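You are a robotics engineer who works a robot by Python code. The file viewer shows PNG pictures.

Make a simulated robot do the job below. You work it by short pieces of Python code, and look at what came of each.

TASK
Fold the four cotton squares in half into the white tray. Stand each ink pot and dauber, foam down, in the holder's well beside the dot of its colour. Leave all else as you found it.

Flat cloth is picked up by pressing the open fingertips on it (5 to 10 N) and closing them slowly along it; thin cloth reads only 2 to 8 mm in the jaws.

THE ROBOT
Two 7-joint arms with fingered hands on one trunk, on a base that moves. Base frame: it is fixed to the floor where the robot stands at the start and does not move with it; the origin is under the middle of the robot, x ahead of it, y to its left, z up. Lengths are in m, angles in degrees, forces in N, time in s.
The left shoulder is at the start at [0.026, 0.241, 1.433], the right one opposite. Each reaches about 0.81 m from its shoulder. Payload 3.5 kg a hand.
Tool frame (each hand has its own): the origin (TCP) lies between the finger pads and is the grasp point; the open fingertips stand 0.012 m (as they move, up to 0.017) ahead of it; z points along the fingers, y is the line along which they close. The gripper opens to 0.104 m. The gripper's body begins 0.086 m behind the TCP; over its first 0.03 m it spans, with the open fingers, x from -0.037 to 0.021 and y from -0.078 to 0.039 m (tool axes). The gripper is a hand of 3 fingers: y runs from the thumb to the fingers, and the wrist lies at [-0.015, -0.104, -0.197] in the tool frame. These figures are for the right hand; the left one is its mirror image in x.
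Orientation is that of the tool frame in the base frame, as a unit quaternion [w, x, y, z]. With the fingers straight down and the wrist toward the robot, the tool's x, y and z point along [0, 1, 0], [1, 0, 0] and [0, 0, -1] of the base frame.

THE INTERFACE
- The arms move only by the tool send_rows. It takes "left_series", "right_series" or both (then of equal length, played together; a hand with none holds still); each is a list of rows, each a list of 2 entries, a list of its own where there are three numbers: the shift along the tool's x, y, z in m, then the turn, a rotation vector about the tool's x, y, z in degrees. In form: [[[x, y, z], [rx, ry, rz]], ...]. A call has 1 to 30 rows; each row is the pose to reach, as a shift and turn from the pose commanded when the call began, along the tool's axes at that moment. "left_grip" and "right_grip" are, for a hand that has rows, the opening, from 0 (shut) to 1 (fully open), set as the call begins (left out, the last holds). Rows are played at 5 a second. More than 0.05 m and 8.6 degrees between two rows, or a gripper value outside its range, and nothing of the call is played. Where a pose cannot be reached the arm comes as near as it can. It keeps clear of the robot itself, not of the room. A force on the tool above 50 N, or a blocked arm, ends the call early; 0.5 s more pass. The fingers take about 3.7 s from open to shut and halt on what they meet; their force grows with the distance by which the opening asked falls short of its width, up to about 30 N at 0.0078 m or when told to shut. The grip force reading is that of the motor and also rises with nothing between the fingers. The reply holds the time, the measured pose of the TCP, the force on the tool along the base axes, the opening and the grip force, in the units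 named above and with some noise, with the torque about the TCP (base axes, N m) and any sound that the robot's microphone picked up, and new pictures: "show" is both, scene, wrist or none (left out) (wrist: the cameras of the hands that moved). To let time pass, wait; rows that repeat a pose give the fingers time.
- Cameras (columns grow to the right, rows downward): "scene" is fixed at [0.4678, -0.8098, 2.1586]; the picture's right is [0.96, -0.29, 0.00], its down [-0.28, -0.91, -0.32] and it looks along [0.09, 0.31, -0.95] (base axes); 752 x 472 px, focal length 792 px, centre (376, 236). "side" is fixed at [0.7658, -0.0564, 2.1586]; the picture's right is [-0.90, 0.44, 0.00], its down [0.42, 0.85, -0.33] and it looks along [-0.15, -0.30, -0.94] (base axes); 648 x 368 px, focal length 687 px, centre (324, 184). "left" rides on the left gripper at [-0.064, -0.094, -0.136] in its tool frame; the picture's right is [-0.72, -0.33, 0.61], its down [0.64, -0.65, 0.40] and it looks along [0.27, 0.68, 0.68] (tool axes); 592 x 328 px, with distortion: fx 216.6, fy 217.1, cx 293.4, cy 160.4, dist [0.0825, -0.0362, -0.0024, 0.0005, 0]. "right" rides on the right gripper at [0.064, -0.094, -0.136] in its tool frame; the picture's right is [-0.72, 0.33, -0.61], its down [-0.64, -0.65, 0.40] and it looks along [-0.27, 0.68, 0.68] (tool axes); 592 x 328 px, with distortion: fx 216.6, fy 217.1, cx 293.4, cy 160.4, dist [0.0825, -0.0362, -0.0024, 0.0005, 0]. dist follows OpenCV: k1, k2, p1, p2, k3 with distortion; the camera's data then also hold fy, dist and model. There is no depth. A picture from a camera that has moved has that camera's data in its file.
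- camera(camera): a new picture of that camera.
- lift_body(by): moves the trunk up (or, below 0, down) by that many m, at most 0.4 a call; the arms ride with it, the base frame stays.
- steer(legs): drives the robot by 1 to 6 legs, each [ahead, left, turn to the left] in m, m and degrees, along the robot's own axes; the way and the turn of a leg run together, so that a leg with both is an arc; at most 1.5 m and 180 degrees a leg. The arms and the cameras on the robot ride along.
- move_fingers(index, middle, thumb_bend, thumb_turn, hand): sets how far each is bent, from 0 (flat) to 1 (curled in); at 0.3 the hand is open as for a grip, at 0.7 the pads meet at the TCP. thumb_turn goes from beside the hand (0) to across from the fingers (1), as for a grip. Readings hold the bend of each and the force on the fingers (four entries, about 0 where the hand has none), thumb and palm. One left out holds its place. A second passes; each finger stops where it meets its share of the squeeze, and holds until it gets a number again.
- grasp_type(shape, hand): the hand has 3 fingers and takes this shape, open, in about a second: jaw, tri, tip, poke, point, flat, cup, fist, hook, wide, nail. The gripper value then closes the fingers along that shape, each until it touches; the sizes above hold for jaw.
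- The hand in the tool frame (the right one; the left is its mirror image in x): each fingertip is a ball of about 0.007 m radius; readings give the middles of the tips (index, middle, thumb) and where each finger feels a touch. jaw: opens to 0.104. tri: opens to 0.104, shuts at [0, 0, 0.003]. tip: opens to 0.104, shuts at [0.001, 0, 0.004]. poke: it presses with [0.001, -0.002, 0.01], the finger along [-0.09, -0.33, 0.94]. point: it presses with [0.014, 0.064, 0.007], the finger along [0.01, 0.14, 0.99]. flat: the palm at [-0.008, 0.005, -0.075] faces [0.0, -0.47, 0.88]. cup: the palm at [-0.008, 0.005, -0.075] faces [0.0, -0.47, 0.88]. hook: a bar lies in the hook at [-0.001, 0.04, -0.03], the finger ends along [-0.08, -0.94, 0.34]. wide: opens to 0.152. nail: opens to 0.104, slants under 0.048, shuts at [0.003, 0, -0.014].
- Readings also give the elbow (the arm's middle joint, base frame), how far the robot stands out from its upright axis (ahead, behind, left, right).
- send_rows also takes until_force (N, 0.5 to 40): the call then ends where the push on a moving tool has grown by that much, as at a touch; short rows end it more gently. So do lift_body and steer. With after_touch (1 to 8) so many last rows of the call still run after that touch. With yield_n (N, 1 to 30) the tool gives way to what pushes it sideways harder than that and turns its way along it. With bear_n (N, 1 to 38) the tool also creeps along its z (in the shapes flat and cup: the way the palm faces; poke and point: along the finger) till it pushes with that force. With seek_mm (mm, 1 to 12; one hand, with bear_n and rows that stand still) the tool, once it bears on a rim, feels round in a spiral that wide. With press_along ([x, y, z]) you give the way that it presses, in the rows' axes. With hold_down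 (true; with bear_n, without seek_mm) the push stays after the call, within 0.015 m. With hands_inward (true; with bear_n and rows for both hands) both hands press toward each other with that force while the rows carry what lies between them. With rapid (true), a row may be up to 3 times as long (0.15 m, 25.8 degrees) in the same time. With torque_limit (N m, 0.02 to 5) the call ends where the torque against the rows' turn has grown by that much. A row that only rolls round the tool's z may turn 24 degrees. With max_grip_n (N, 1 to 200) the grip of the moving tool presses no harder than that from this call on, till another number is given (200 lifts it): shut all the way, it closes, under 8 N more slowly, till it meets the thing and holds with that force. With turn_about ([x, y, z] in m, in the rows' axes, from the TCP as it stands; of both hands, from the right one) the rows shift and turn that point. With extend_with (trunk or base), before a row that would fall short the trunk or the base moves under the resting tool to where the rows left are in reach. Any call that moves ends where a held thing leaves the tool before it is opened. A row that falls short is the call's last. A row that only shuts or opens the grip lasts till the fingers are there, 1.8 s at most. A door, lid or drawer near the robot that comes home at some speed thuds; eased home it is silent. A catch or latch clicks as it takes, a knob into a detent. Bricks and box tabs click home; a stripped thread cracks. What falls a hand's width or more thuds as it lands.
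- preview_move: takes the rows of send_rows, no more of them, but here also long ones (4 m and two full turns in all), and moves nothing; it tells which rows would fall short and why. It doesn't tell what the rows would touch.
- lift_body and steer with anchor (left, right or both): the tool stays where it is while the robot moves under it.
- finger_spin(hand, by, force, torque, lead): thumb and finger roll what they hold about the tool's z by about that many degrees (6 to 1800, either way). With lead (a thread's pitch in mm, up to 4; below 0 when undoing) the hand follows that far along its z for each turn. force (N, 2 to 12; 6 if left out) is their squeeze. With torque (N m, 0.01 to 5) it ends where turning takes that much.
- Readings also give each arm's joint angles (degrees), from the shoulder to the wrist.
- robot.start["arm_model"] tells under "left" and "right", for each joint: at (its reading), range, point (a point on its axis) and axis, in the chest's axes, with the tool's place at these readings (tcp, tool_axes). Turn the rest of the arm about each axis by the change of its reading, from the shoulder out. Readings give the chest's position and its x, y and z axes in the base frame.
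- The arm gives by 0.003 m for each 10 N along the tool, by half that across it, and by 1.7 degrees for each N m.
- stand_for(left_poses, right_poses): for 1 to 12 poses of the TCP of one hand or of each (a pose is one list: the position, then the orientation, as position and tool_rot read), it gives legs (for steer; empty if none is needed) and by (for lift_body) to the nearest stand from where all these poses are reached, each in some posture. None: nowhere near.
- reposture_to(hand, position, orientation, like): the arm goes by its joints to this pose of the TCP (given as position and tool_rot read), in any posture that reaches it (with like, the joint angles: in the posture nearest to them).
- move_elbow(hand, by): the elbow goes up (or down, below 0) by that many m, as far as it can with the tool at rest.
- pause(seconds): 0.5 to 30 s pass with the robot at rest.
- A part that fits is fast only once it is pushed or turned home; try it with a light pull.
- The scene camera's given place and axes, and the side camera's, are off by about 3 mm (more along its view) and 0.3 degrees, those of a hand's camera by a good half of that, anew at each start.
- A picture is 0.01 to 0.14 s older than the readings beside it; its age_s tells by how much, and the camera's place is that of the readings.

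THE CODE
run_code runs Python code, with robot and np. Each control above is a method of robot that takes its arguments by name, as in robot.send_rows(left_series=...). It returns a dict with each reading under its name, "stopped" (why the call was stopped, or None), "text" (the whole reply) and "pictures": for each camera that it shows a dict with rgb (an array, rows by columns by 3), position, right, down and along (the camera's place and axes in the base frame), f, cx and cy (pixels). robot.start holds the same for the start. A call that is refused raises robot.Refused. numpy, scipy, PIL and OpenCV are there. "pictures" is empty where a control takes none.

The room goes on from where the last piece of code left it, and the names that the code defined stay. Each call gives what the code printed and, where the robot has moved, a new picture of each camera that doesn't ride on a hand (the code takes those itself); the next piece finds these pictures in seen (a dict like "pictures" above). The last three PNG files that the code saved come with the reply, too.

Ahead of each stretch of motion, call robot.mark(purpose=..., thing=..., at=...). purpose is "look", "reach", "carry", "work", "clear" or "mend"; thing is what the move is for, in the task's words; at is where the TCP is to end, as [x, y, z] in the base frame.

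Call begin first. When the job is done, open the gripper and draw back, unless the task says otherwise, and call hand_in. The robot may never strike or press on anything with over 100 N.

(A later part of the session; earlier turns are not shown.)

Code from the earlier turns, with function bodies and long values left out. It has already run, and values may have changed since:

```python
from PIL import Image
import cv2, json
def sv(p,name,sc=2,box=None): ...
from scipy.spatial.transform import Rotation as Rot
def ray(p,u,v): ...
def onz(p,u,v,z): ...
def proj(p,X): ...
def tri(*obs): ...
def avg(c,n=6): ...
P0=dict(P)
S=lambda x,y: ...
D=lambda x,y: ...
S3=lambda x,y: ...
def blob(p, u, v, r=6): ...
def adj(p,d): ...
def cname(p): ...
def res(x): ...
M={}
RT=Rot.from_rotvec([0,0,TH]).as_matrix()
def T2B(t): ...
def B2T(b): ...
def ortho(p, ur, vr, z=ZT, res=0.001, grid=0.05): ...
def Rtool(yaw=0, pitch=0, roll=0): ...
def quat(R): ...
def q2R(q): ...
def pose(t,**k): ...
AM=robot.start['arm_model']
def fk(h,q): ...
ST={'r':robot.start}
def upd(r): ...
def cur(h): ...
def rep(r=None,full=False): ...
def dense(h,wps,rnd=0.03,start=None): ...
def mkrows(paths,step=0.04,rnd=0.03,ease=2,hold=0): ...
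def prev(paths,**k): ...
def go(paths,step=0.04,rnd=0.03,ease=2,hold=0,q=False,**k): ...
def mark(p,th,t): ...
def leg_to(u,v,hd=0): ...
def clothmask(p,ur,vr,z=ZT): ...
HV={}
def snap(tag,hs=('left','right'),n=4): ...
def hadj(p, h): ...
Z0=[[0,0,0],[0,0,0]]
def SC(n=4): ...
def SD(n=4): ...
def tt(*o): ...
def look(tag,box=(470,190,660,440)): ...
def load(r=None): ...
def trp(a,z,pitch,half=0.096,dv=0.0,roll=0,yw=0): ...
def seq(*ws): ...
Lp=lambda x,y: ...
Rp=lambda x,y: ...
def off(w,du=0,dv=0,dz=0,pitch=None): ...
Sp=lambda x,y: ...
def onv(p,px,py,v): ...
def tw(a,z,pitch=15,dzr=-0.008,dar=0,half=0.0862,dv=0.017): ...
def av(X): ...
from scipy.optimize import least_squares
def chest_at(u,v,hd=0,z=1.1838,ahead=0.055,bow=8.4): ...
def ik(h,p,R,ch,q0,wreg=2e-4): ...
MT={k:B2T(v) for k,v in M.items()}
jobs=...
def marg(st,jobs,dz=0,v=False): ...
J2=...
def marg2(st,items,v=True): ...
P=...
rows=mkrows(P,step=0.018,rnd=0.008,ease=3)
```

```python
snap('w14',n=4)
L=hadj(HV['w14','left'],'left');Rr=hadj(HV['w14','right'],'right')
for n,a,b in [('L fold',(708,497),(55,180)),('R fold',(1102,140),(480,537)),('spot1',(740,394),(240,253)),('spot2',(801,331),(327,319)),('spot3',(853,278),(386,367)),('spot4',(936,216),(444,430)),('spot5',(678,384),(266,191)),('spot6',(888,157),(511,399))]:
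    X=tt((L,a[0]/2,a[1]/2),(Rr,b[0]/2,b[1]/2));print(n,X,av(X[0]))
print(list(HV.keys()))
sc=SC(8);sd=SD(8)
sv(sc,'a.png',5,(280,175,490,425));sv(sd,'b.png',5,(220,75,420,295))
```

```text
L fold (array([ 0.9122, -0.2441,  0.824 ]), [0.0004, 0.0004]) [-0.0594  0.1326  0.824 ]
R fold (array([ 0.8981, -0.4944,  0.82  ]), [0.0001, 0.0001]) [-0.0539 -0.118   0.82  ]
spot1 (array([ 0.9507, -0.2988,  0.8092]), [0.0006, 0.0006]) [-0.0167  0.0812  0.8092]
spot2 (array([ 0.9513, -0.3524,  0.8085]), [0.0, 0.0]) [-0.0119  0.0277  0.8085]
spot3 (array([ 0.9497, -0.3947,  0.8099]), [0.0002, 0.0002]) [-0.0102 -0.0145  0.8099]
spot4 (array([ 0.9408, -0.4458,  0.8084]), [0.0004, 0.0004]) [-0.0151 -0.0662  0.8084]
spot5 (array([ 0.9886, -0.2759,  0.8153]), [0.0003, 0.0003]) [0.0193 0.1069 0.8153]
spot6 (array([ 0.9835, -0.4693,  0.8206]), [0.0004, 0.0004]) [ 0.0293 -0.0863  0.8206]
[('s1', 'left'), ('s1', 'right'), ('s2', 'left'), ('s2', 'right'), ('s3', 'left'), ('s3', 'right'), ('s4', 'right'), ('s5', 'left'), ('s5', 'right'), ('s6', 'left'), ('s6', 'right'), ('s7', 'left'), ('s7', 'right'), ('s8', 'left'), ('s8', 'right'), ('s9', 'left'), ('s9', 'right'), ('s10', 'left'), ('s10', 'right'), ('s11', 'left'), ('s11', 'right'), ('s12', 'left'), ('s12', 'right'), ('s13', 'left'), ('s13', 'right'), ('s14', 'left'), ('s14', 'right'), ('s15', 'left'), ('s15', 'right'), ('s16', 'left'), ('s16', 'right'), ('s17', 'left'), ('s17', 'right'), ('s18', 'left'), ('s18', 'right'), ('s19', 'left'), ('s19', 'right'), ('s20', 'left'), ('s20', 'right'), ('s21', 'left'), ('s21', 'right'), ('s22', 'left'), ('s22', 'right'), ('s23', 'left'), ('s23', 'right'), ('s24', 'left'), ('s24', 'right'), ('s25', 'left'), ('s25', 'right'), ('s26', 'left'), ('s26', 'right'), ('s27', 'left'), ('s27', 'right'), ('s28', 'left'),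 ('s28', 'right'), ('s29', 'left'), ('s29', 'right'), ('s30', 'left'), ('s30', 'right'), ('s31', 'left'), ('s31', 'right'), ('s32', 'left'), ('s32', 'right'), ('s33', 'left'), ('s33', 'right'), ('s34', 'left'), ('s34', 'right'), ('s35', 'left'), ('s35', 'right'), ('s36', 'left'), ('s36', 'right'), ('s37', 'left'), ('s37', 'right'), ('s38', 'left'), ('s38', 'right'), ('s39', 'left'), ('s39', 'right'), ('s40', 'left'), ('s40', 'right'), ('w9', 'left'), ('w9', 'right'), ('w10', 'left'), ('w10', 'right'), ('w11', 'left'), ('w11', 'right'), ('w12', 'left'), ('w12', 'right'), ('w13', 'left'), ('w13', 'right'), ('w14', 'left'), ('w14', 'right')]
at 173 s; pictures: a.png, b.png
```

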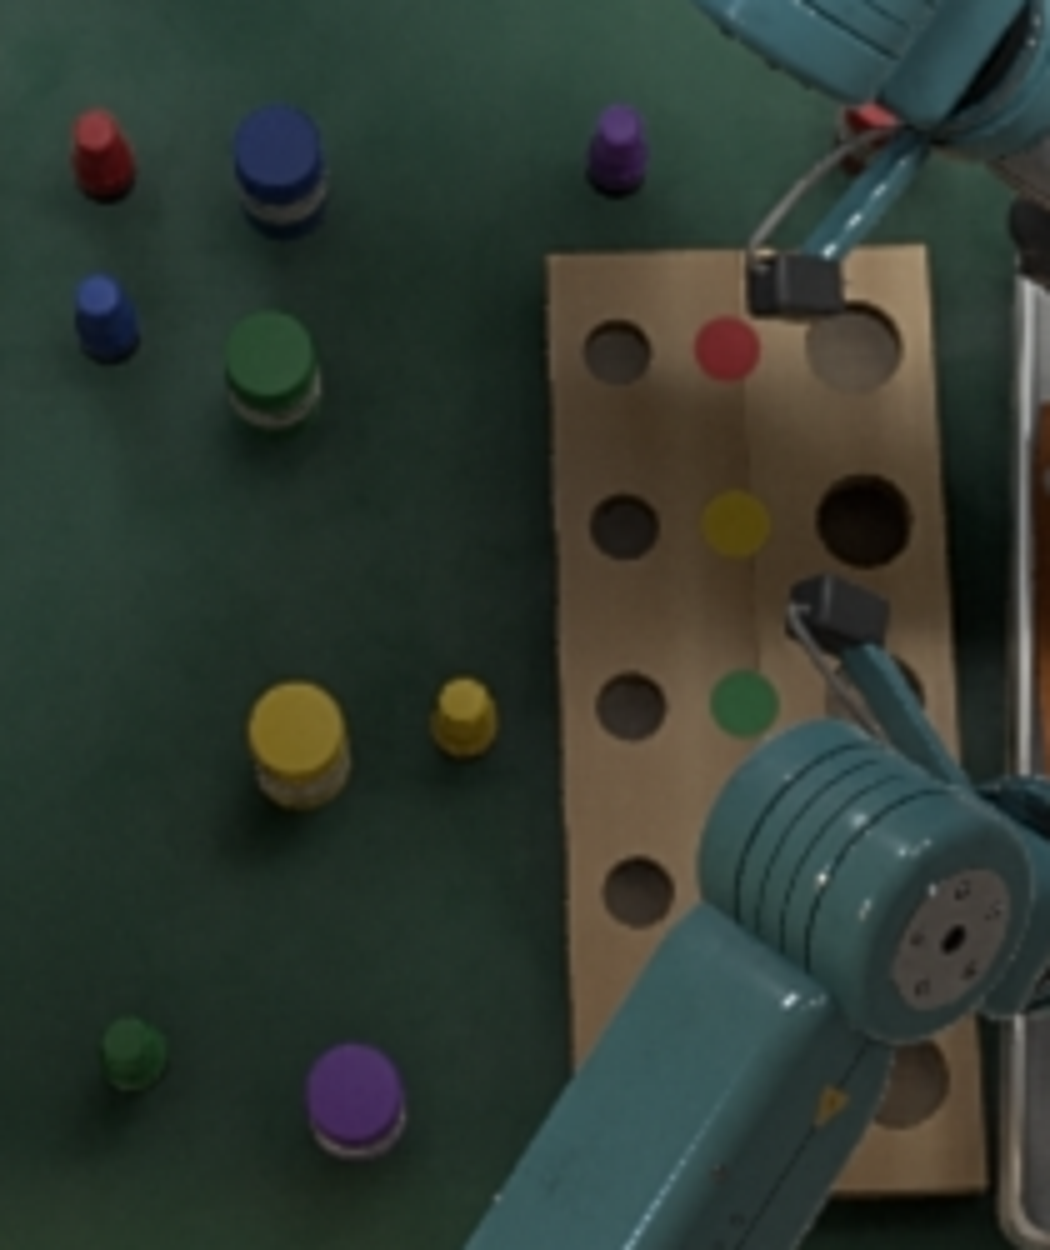

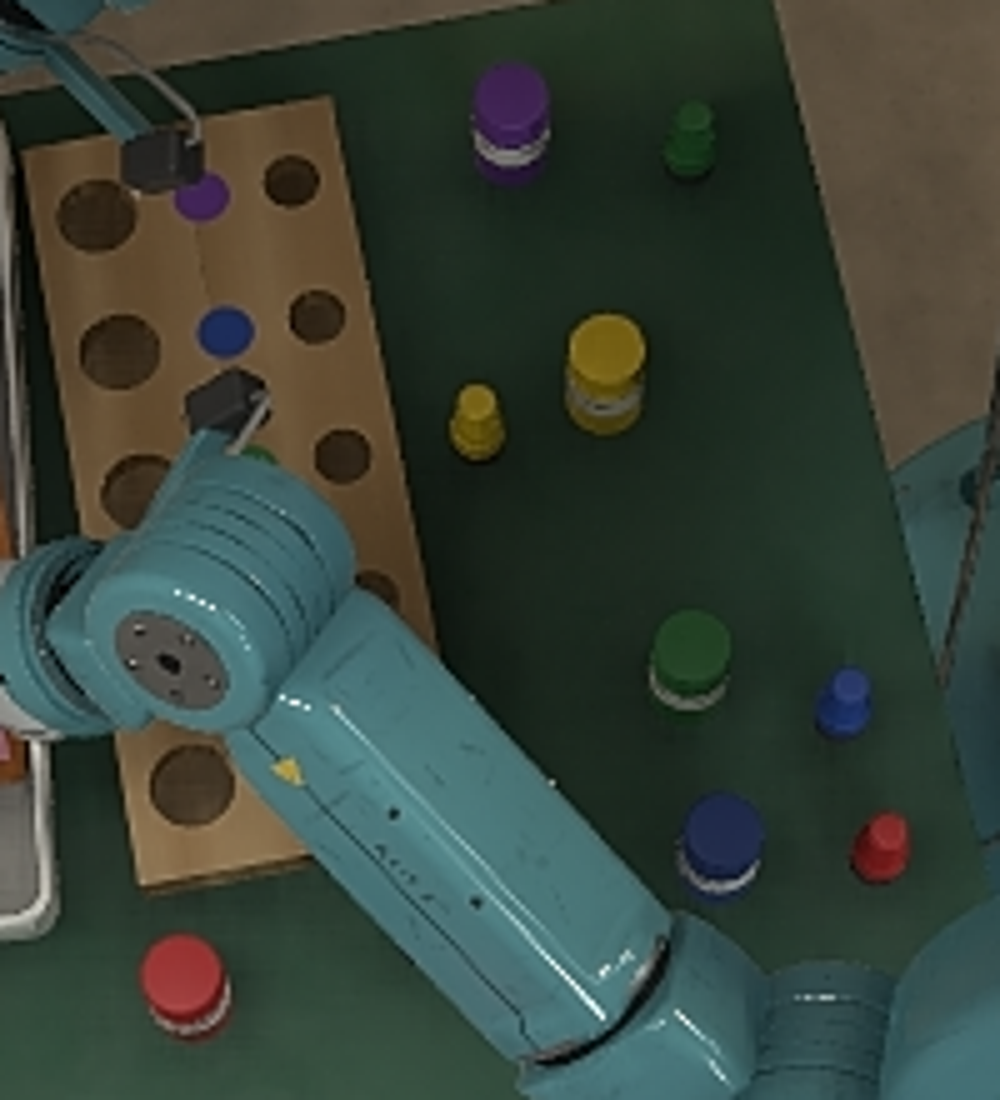

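```python
def views(k,n=4):
    X=T2B(np.r_[MT[k][:2],0.83]);o=[]
    for (t,h),p in HV.items():
        p=hadj(p,h);d=X-p['position'];D=np.linalg.norm(d)
        if d@p['along']/D<0.6: continue
        q=proj(p,X[None])[0]
        if 25<q[0]<567 and 25<q[1]<303: o.append((round(D,3),t,h,np.round(q)))
    return sorted(o,key=lambda a:a[0])[:n]
tiles=[]
for k in['pot r','d p','pot b','d r']:
    vs=views(k,4);print(k,vs)
    row=[]
    for D,t,h,q in vs:
        p=hadj(HV[t,h],h);s_=int(0.05*217/D*1.3);im=Image.fromarray(p['rgb'].astype(np.uint8)).crop((q[0]-s_,q[1]-s_,q[0]+s_,q[1]+s_)).resize((330,330),Image.BICUBIC);row.append(np.array(im))
    while len(row)<4: row.append(np.zeros((330,330,3),np.uint8))
    tiles.append(np.hstack(row))
Image.fromarray(np.vstack(tiles)).save('a.png')
```

```text
Traceback (most recent call last):
  File "code96", line 11, in <module>
    vs=views(k,4);print(k,vs)
  File "code96", line 7, in views
    if 25<q[0]<567 and 25<q[1]<303: o.append((round(D,3),t,h,np.round(q)))
          ~^^^
IndexError: invalid index to scalar variable.
at 173 s; pictures: none, as the robot has not moved
```

```python
def pj(p,X): return np.array(proj(p,np.atleast_2d(X))).reshape(-1,2)
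def views(k,n=4):
    X=T2B(np.r_[MT[k][:2],0.83]);o=[]
    for (t,h),p in HV.items():
        p=hadj(p,h);d=X-p['position'];D=np.linalg.norm(d)
        if d@p['along']/D<0.6: continue
        q=pj(p,X)[0]
        if 25<q[0]<567 and 25<q[1]<303: o.append((round(float(D),3),t,h,np.round(q)))
    return sorted(o,key=lambda a:a[0])[:n]
tiles=[]
for k in['pot r','d p','pot b','d r']:
    vs=views(k,4);print(k,vs)
    row=[]
    for D,t,h,q in vs:
        p=hadj(HV[t,h],h);s_=int(0.05*217/D*1.3);im=Image.fromarray(p['rgb'].astype(np.uint8)).crop((q[0]-s_,q[1]-s_,q[0]+s_,q[1]+s_)).resize((330,330),Image.BICUBIC);row.append(np.array(im))
    while len(row)<4: row.append(np.zeros((330,330,3),np.uint8))
    tiles.append(np.hstack(row))
Image.fromarray(np.vstack(tiles)).save('a.png')
```

```text
pot r [(0.319, 's3', 'right', array([362., 113.])), (0.319, 's4', 'right', array([363., 113.])), (0.351, 's2', 'right', array([326., 137.])), (0.379, 's7', 'right', array([270., 204.]))]
d p [(0.247, 's3', 'right', array([360., 166.])), (0.247, 's4', 'right', array([360., 165.])), (0.287, 's2', 'right', array([316., 186.])), (0.327, 's7', 'right', array([254., 259.]))]
pot b [(0.188, 's4', 'right', array([355., 292.])), (0.189, 's3', 'right', array([355., 293.])), (0.237, 's2', 'right', array([294., 291.])), (0.36, 's1', 'right', array([103.,  71.]))]
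d r [(0.338, 's1', 'right', array([32., 89.])), (0.364, 's1', 'left', array([448., 205.]))]
at 173 s; pictures: a.png
```

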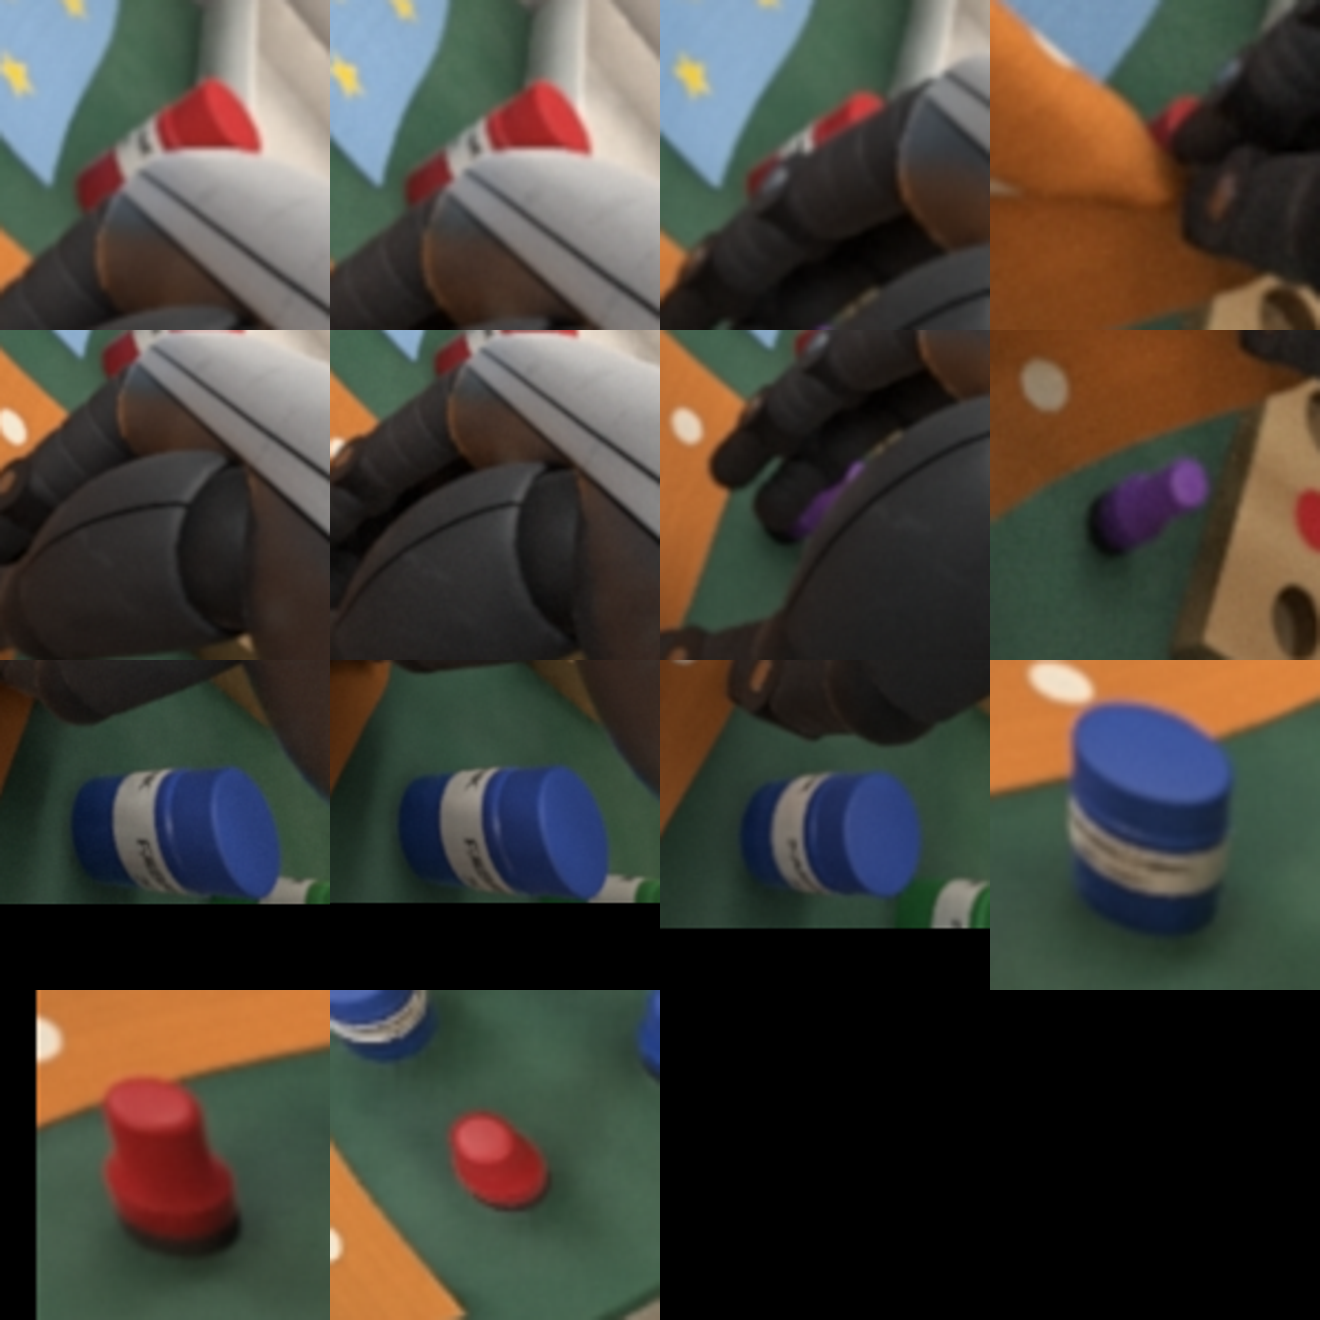

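```python
def ring(c,r,z,n=48,ax=None):
    a=np.linspace(0,2*np.pi,n);return T2B(np.c_[c[0]+r*np.cos(a),c[1]+r*np.sin(a),np.full(n,z)])
def overlay(p,rings,ctr,half,sc=8,name=None):
    q=pj(p,T2B(ctr))[0];x0,y0=int(q[0]-half),int(q[1]-half)
    im=np.array(Image.fromarray(p['rgb'].astype(np.uint8)).crop((x0,y0,x0+2*half,y0+2*half)).resize((2*half*sc,2*half*sc),Image.BICUBIC))
    for X,col in rings:
        Q=(pj(p,X)-[x0,y0])*sc
        for a in Q: cv2.circle(im,(int(round(a[0])),int(round(a[1]))),1,col,-1)
    if name: Image.fromarray(im).save(name)
    return im
c=MT['pot b'];p=hadj(HV['s4','right'],'right')
a=overlay(p,[(ring(c,0.0155,z),col) for z,col in[(0.80,(255,255,0)),(0.82,(255,0,0)),(0.84,(0,255,0)),(0.856,(255,255,255))]],np.r_[c[:2],0.83],50,7)
c=MT['d p'];p=hadj(HV['s7','right'],'right')
b=overlay(p,[(ring(c,r_,z,24),col) for r_,z,col in[(0.0105,0.80,(255,255,0)),(0.0105,0.825,(0,255,0)),(0.0065,0.848,(255,255,255))]],np.r_[c[:2],0.825],25,14)
Image.fromarray(np.hstack([a,b])).save('a.png')
```

```text
at 173 s; pictures: a.png
```

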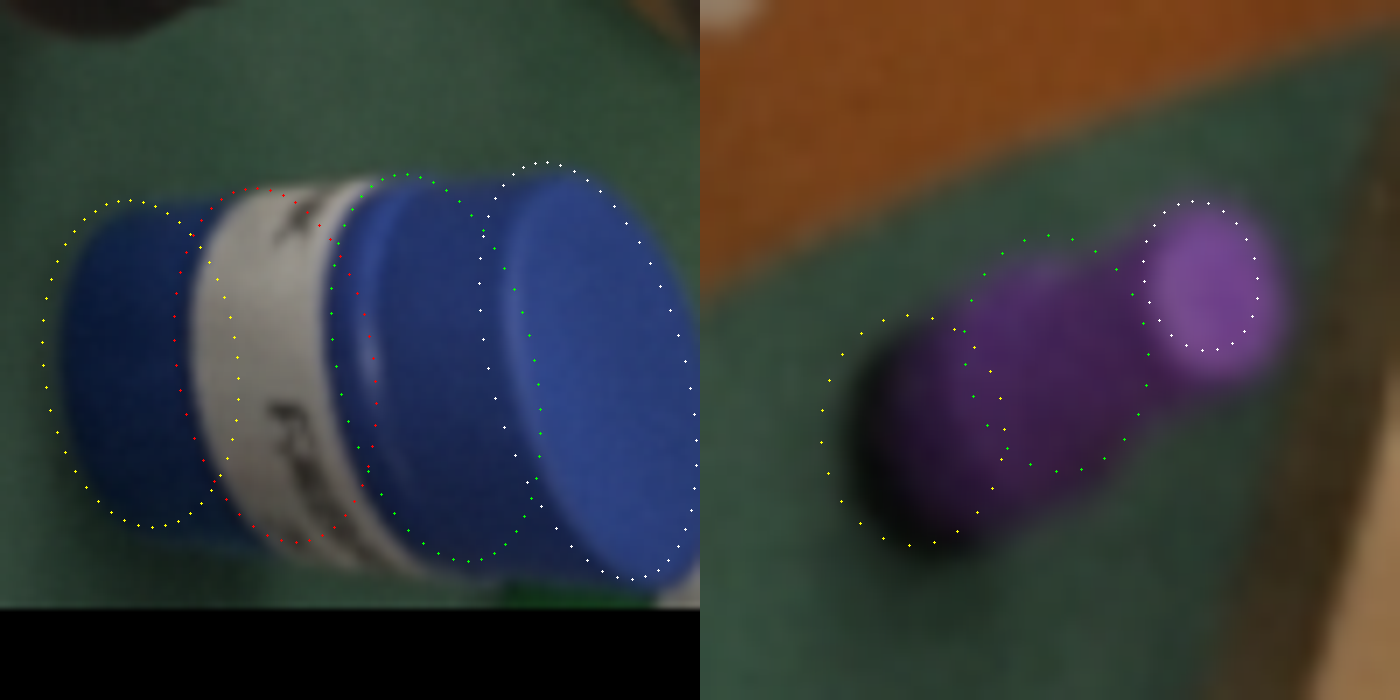

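```python
mark('reach','red ink pot',(0.828,-0.157,0.852))
r=upd(robot.steer(legs=[leg_to(0.197,-0.33,-2)]));rep()
def tcp_for(h,c,yaw,z,o=None):
    o=np.array([0.0025 if h=='left' else -0.0027,0.0005]) if o is None else np.array(o)
    R=Rtool(yaw);d=B2T(R@np.r_[o,0]);return ((float(c[0]-d[0]),float(c[1]-d[1]),z),R)
def up(w,dz,du=0,dv=0): return ((w[0][0]+du,w[0][1]+dv,w[0][2]+dz),w[1])
g=tcp_for('left',MT['pot r'],-15,0.852)
P={'left':[up(g,0.05),g],'right':[((0.66,-0.66,0.94),Rtool(5))]}
pr=prev(P,step=0.04)
print(len(mkrows(P,step=0.04)['left_series']))
```

```text
t 174.6 stopped None base [ 0.1977 -0.3295] -2.5 chest [ 0.254  -0.3302  1.184 ]
  left [ 0.8106 -0.2448  0.9347] ypr [-10.1   7.9  -0.1] F [0.5 0.7 0.2] gap 0.0504 gf 0.1 elb [ 0.51 -0.02  0.99] q [54.6, 17.8, -40.6, 98.1, 18.9, -83.7, 35.0]
  right [ 0.8198 -0.4428  0.9345] ypr [ 5.6  8.3 -0.3] F [-0.2 -0.1  0.3] gap 0.0512 gf 0.0 elb [ 0.52 -0.69  1.06] q [71.2, 25.3, -64.4, 92.9, 30.1, -74.6, 52.2]
every row is in reach
left fingertips at the last pose, as now bent (base frame): [[0.782, -0.392, 0.848], [0.79, -0.377, 0.848], [0.727, -0.353, 0.849]]
right fingertips at the last pose, as now bent (base frame): [[0.498, -0.809, 0.936], [0.495, -0.826, 0.936], [0.431, -0.803, 0.937]]
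9
at 175 s; pictures: scene, side
```

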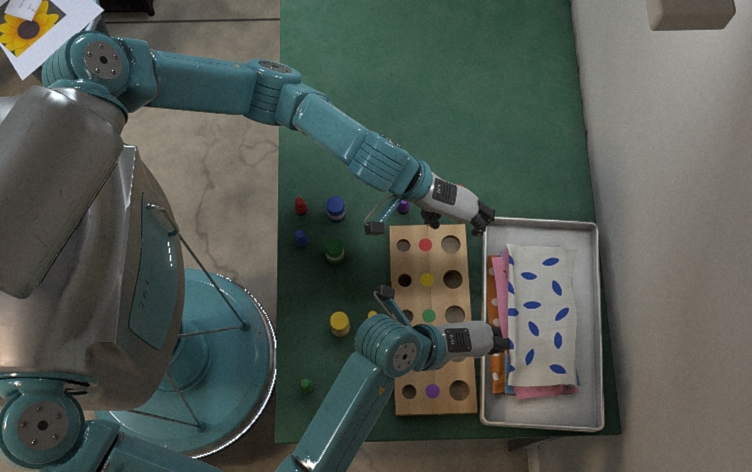

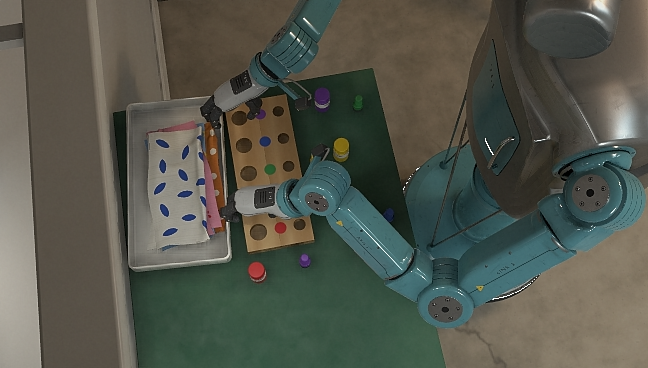

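```python
snap('p0',n=4)
ims=[]
for h,ks,ctr in(('left',['W r','W y','W g','w y','w r'],(0.80,-0.28,0.822)),('right',['W p','W b','W g','w b','w g'],(0.80,-0.41,0.822))):
    p=hadj(HV['p0',h],h)
    ims.append(overlay(p,[(ring(MT[k],0.017 if k[0]=='W' else 0.012,0.822,32),(0,255,255)) for k in ks],ctr,90,4))
Image.fromarray(np.hstack(ims)).save('a.png')
mark('reach','red ink pot',g[0])
r=go(P,step=0.035,rnd=0.03)
snap('p1',('left',),3);sv(HV['p1','left'],'b.png',2)
```

```text
t 177.9 stopped None base [ 0.1974 -0.3295] -2.5 chest [ 0.2511 -0.3309  1.184 ]
  left [ 0.8302 -0.161   0.8681] ypr [-15.    2.8   0.2] F [ 0.3 -0.3 24.1] gap 0.0528 gf 0.0 elb [0.49 0.02 0.99] q [50.7, 25.7, -36.0, 86.7, 30.7, -70.9, 19.1]
  right [ 0.6588 -0.66    0.9401] ypr [4.8 0.1 0.2] F [-0.3  0.1  0.2] gap 0.0512 gf 0.1 elb [ 0.34 -0.86  1.13] q [57.2, 75.2, -53.4, 125.5, 54.9, -64.9, 45.2]
   ["left joints allow a turn about the tool's z of: [70.0, -110.0]", "right joints allow a turn about the tool's z of: [120.0, -200.0]"]
at 178 s; pictures: scene, side, a.png, b.png
```

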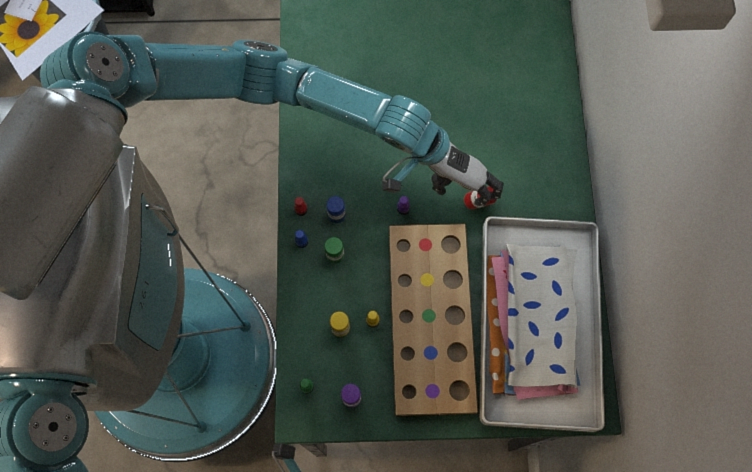

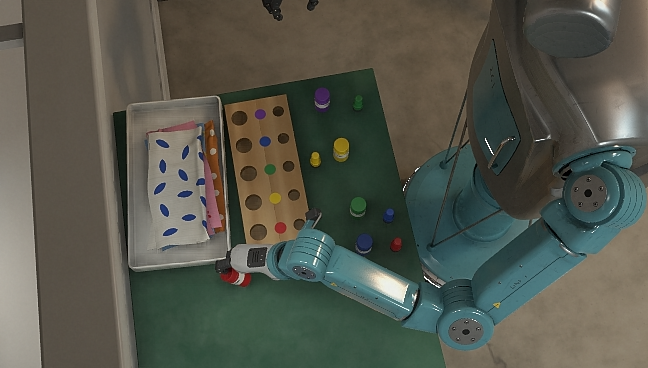

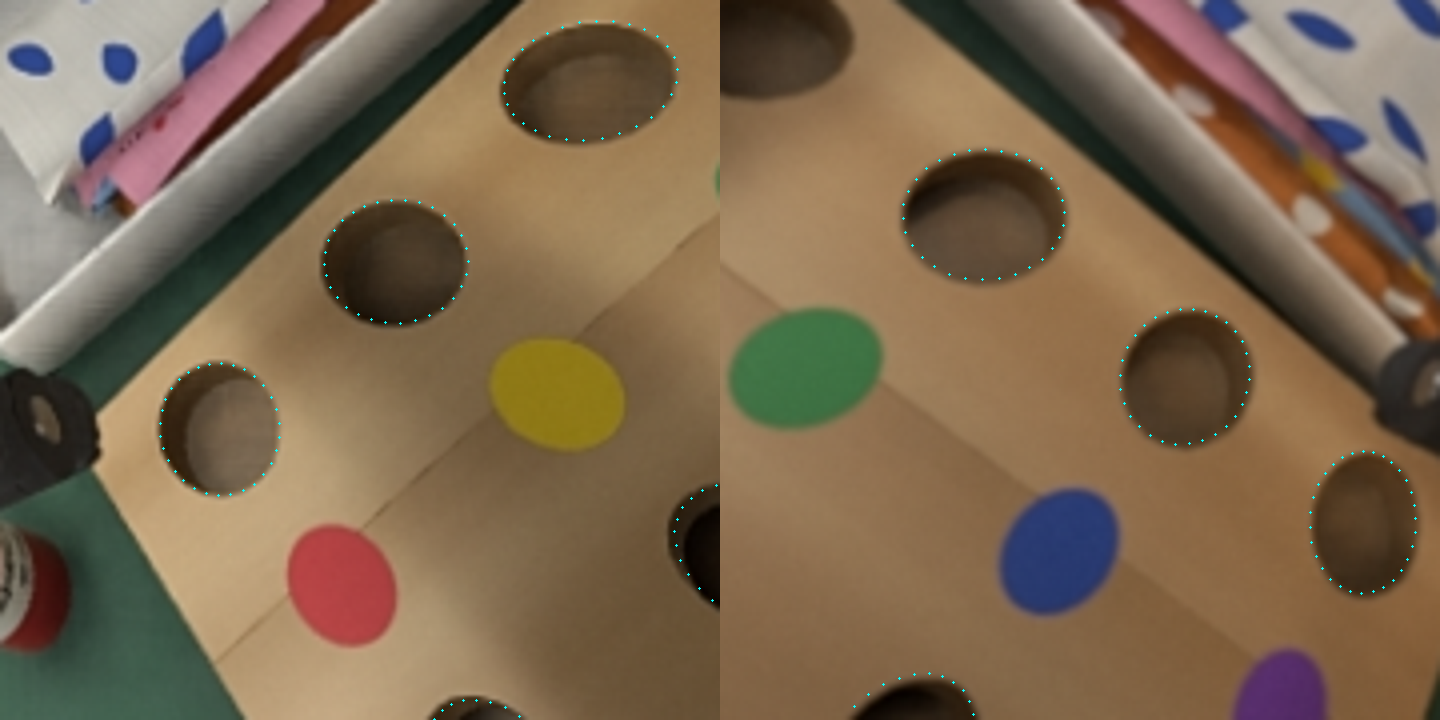

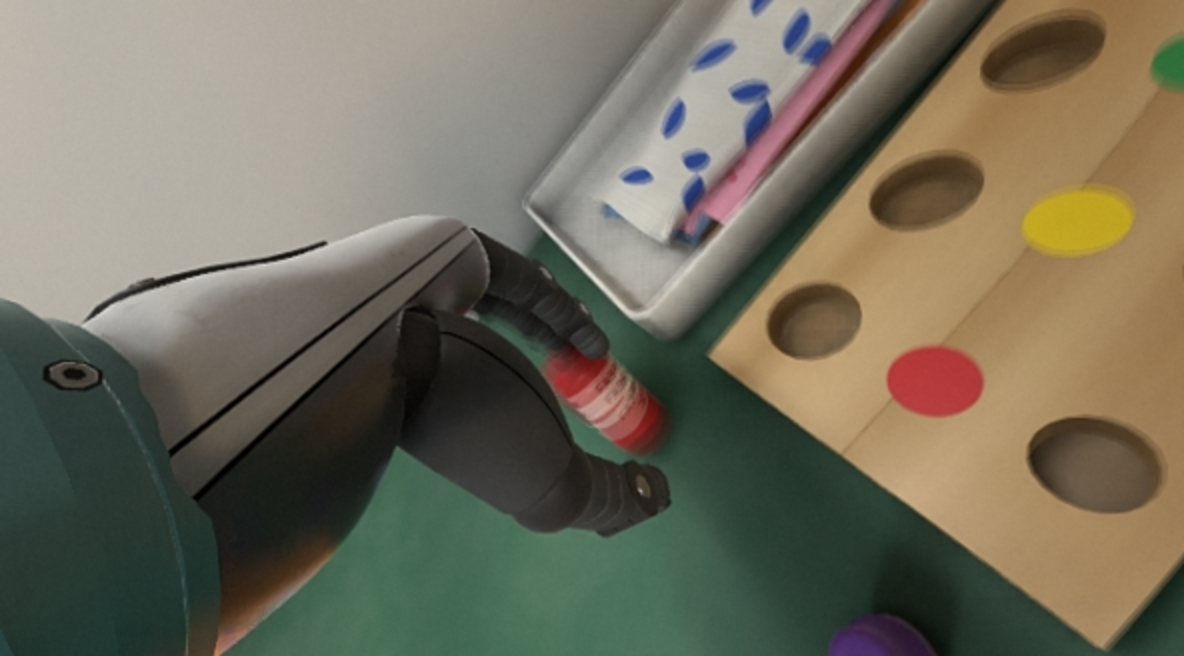

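```python
rr=robot.camera(camera='left');print(rr['text'])
snap('p2',('left',),3);p=hadj(HV['p2','left'],'left')
sv(p,'a.png',5,(230,120,400,290))
sc=SC(4);sd=SD(4)
a=Image.fromarray(sc['rgb'].astype(np.uint8)).crop((430,160,520,250)).resize((720,720),Image.BICUBIC);b=Image.fromarray(sd['rgb'].astype(np.uint8)).crop((195,230,285,320)).resize((720,720),Image.BICUBIC)
Image.fromarray(np.hstack([np.array(a),np.array(b)])).save('b.png')
p0=hadj(HV['p0','left'],'left');c=MT['pot r']
overlay(p0,[(ring(c,0.0155,z),col) for z,col in[(0.80,(255,255,0)),(0.856,(255,255,255))]],np.r_[c[:2],0.83],60,6,'c.png')
print(np.round([r_[0] for r_ in mkrows({'left':[up(g,0.05),g]})['left_series']],3))
```

```text
taken
[[ 0.001 -0.003 -0.015]
 [ 0.001 -0.004  0.016]]
at 180 s; pictures: a.png, b.png, c.png
```

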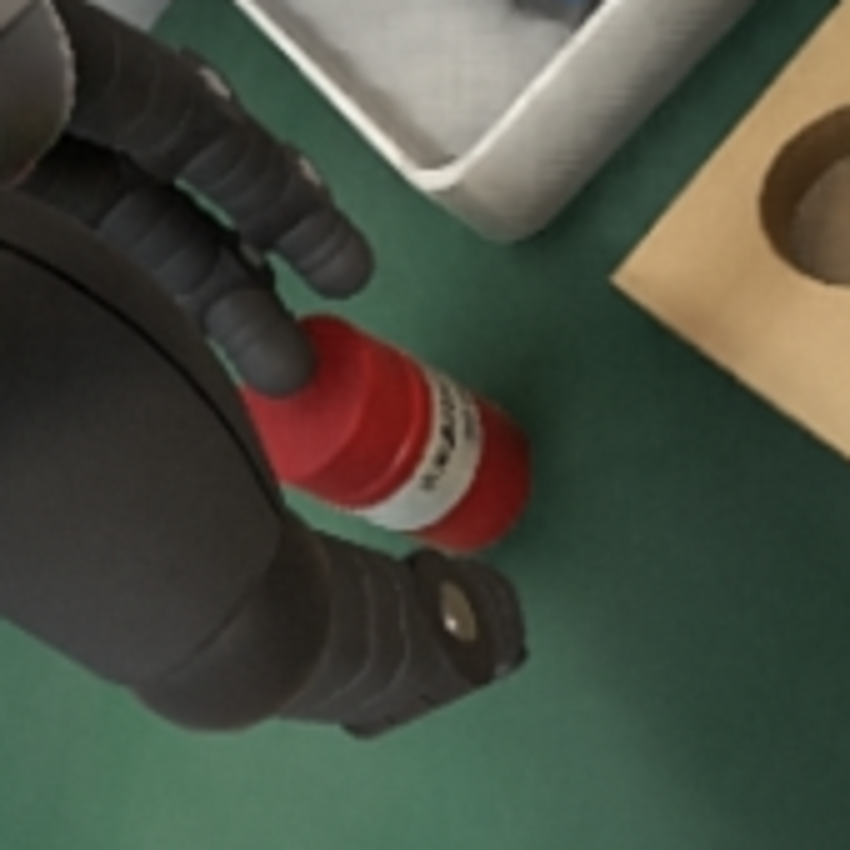

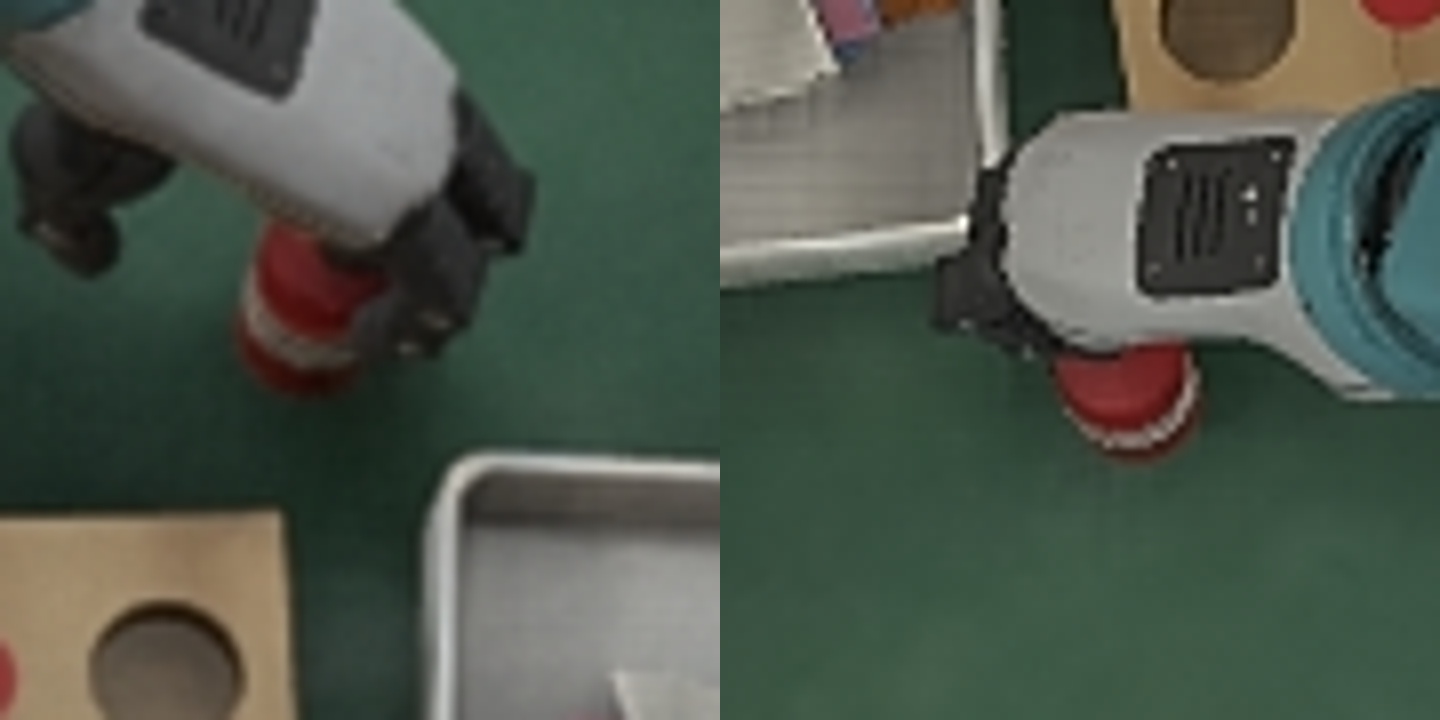

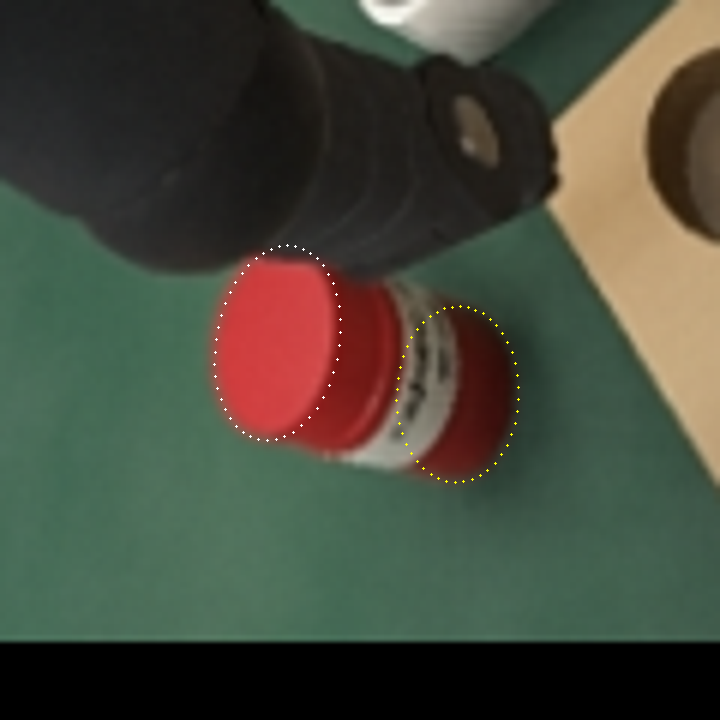

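```python
def tcp_from_cam(p,h):
    A=np.array([p[k] for k in('right','down','along')]).T
    A0=np.array([P0[h][k] for k in('right','down','along')]).T
    R0=q2R(robot.start[h+'_tool_rot']);t0=np.array(robot.start[h+'_position'])
    R=A@A0.T@R0;t=np.array(p['position'])-R@(R0.T@(np.array(P0[h]['position'])-t0));return t,R
t,R=tcp_from_cam(HV['p2','left'],'left');print('TCP now',B2T(t),np.round(Rot.from_matrix(RT.T@R@np.array([[0,1,0],[1,0,0],[0,0,-1.]])).as_euler('ZYX',degrees=True),1))
t0,R_=tcp_from_cam(HV['p0','left'],'left');print('TCP p0',B2T(t0),np.round(Rot.from_matrix(RT.T@R_@np.array([[0,1,0],[1,0,0],[0,0,-1.]])).as_euler('ZYX',degrees=True),1))
print(ST['r']['text'])
print('top',B2T(onz(p,290,200.5,0.856)),'side top',B2T(onz(sd,195+(1125-720)/8,230+365/8,0.856)),'scene top',B2T(onz(sc,430+315/8,160+255/8,0.856)))
s_,o=dense('left',P['left'],0.03,start=(t0,R_));print(np.round([B2T(t0+R_@x[:3]) for x in o],3))
c=B2T(onz(p,290,200.5,0.856))
overlay(p,[(ring(c,0.0155,z),col) for z,col in[(0.80,(255,255,0)),(0.856,(255,255,255))]]+[(ring(MT['pot r'],0.0155,0.8),(0,255,255))],np.r_[c[:2],0.83],70,6,'a.png')
```

```text
TCP now [ 0.83   -0.1608  0.8643] [-15.1  -1.7   0.1]
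TCP p0 [ 0.8108 -0.2448  0.9347] [-10.3  -7.8  -0.1]
t: 177.9
left_position: [0.7593, -0.3724, 0.8681]
left_tool_rot: [0.02, 0.866, 0.499, 0.014]
left_force: [0.2, -0.4, 24.1]
left_moment: [-0.19, -0.77, -0.03]
left_finger_gap: 0.0528
left_grip_force: 0.0
left_shape: jaw
left_bend: [0.5, 0.48, 0.51, 1.0]
left_finger forces: [0.1, 23.1, 0.1, 0.0, 0.1, 0.0]
left_fingertips: [[-0.0066, 0.033, 0.0047], [0.0112, 0.0358, 0.0041], [0.0002, -0.0341, 0.0031]]
left_touch: [-, [0.0108, 0.0361, 0.0119], -]
left_joint angles: [50.7, 25.7, -36.0, 86.7, 30.7, -70.9, 19.1]
left_elbow: [0.478, -0.111, 0.99]
right_position: [0.4634, -0.8092, 0.9401]
right_tool_rot: [0.0, 0.768, 0.64, 0.002]
right_force: [-0.3, 0.2, 0.2]
right_moment: [-0.02, -0.02, 0.0]
right_finger_gap: 0.0512
right_grip_force: 0.1
right_shape: jaw
right_bend: [0.5, 0.5, 0.5, 1.0]
right_finger forces: [0.0, 0.0, 0.0, 0.0, 0.0, 0.0]
right_fingertips: [[0.0051, 0.0331, 0.0035], [-0.0106, 0.0333, 0.0038], [0.0008, -0.0338, 0.003]]
right_joint angles: [57.2, 75.2, -53.4, 125.5, 54.9, -64.9, 45.2]
right_elbow: [0.104, -0.919, 1.129]
left joints allow a turn about the tool's z of: [70.0, -110.0]
right joints allow a turn about the tool's z of: [120.0, -200.0]
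trunk travel left (down, up): [-0.278, 0.476]
robot x, y, heading: [0.1044, -0.3696, -17.6]
stands out: [0.69, 0.24, 0.43, 0.6]
chest position: [0.1559, -0.385, 1.184]
chest axes: [[0.9456, -0.2919, -0.1437], [0.295, 0.9555, 0.0006], [0.1371, -0.043, 0.9896]]
top [ 0.8504 -0.1518  0.856 ] side top [ 0.8502 -0.1498  0.856 ] scene top [ 0.8481 -0.1556  0.856 ]
[[ 0.811 -0.245  0.935]
 [ 0.822 -0.187  0.913]
 [ 0.823 -0.182  0.911]
 [ 0.824 -0.178  0.908]
 [ 0.824 -0.174  0.905]
 [ 0.825 -0.171  0.902]
 [ 0.826 -0.168  0.899]
 [ 0.826 -0.165  0.895]
 [ 0.826 -0.163  0.891]
 [ 0.827 -0.162  0.887]
 [ 0.827 -0.16   0.882]
 [ 0.827 -0.16   0.877]
 [ 0.827 -0.16   0.872]
 [ 0.827 -0.16   0.852]]
at 180 s; pictures: a.png
```

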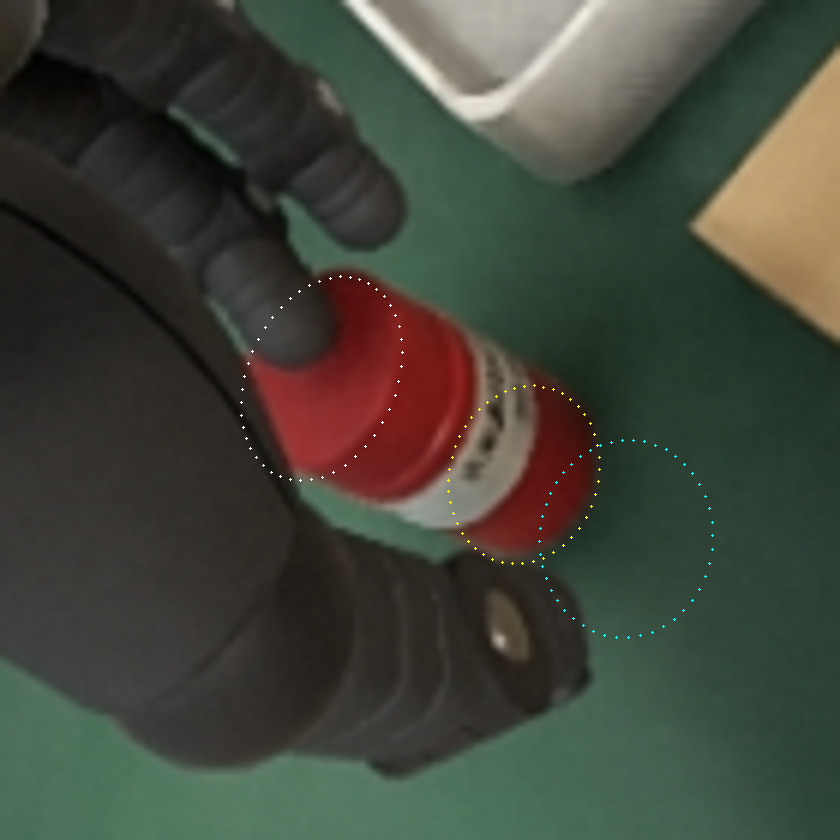

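```python
g0=g;MT['pot r']=np.array([0.850,-0.1508,0.856])
g=tcp_for('left',MT['pot r'],-15,0.852)
Rg=g0[1];d=Rg.T@(T2B(g[0])-T2B(g0[0]))
rows=[[[0,0,-0.004],[0,0,0]],[[0,0,-0.010],[0,0,0]],[[0,0,-0.018],[0,0,0]],[[0,0,-0.026],[0,0,0]],[[d[0]*.3,d[1]*.3,-0.031],[0,0,0]],[[d[0]*.75,d[1]*.75,-0.031],[0,0,0]],[[d[0],d[1],-0.028],[0,0,0]]]
rows=[[list(map(float,a)),b] for a,b in rows]
mark('mend','red ink pot',up(g,0.028)[0])
r=upd(robot.send_rows(left_series=rows));rep(full=True)
snap('p3',('left',),3);p=hadj(HV['p3','left'],'left');c=MT['pot r']
overlay(p,[(ring(c,0.0155,z),col) for z,col in[(0.80,(255,255,0)),(0.856,(255,255,255))]],np.r_[c[:2],0.84],70,6,'a.png')
```

```text
t 181.5 stopped None base [ 0.1974 -0.3295] -2.5 chest [ 0.2533 -0.3303  1.1838]
  left [ 0.8478 -0.1536  0.8804] ypr [-14.9  -0.1  -0.1] F [0.1 0.  0.1] gap 0.0528 gf 0.1 elb [0.51 0.01 1.01] q [55.7, 24.0, -35.6, 80.2, 33.9, -73.2, 15.6]
     [0.1, 0.0, 0.1, 0.0, 0.1, 0.1] [[-0.0066, 0.033, 0.0047], [0.0111, 0.0325, 0.0044], [0.0002, -0.0341, 0.0031]]
  right [ 0.6609 -0.6599  0.94  ] ypr [ 4.8 -0.   0.2] F [-0.3  0.3  0.1] gap 0.0512 gf 0.1 elb [ 0.34 -0.86  1.13] q [57.3, 75.3, -53.4, 125.5, 55.1, -64.9, 45.1]
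     [0.1, 0.1, 0.0, 0.0, 0.0, 0.1] [[0.0051, 0.0331, 0.0035], [-0.0106, 0.0333, 0.0038], [0.0008, -0.0338, 0.003]]
   ["left joints allow a turn about the tool's z of: [60.0, -100.0]"]
at 182 s; pictures: scene, side, a.png
```

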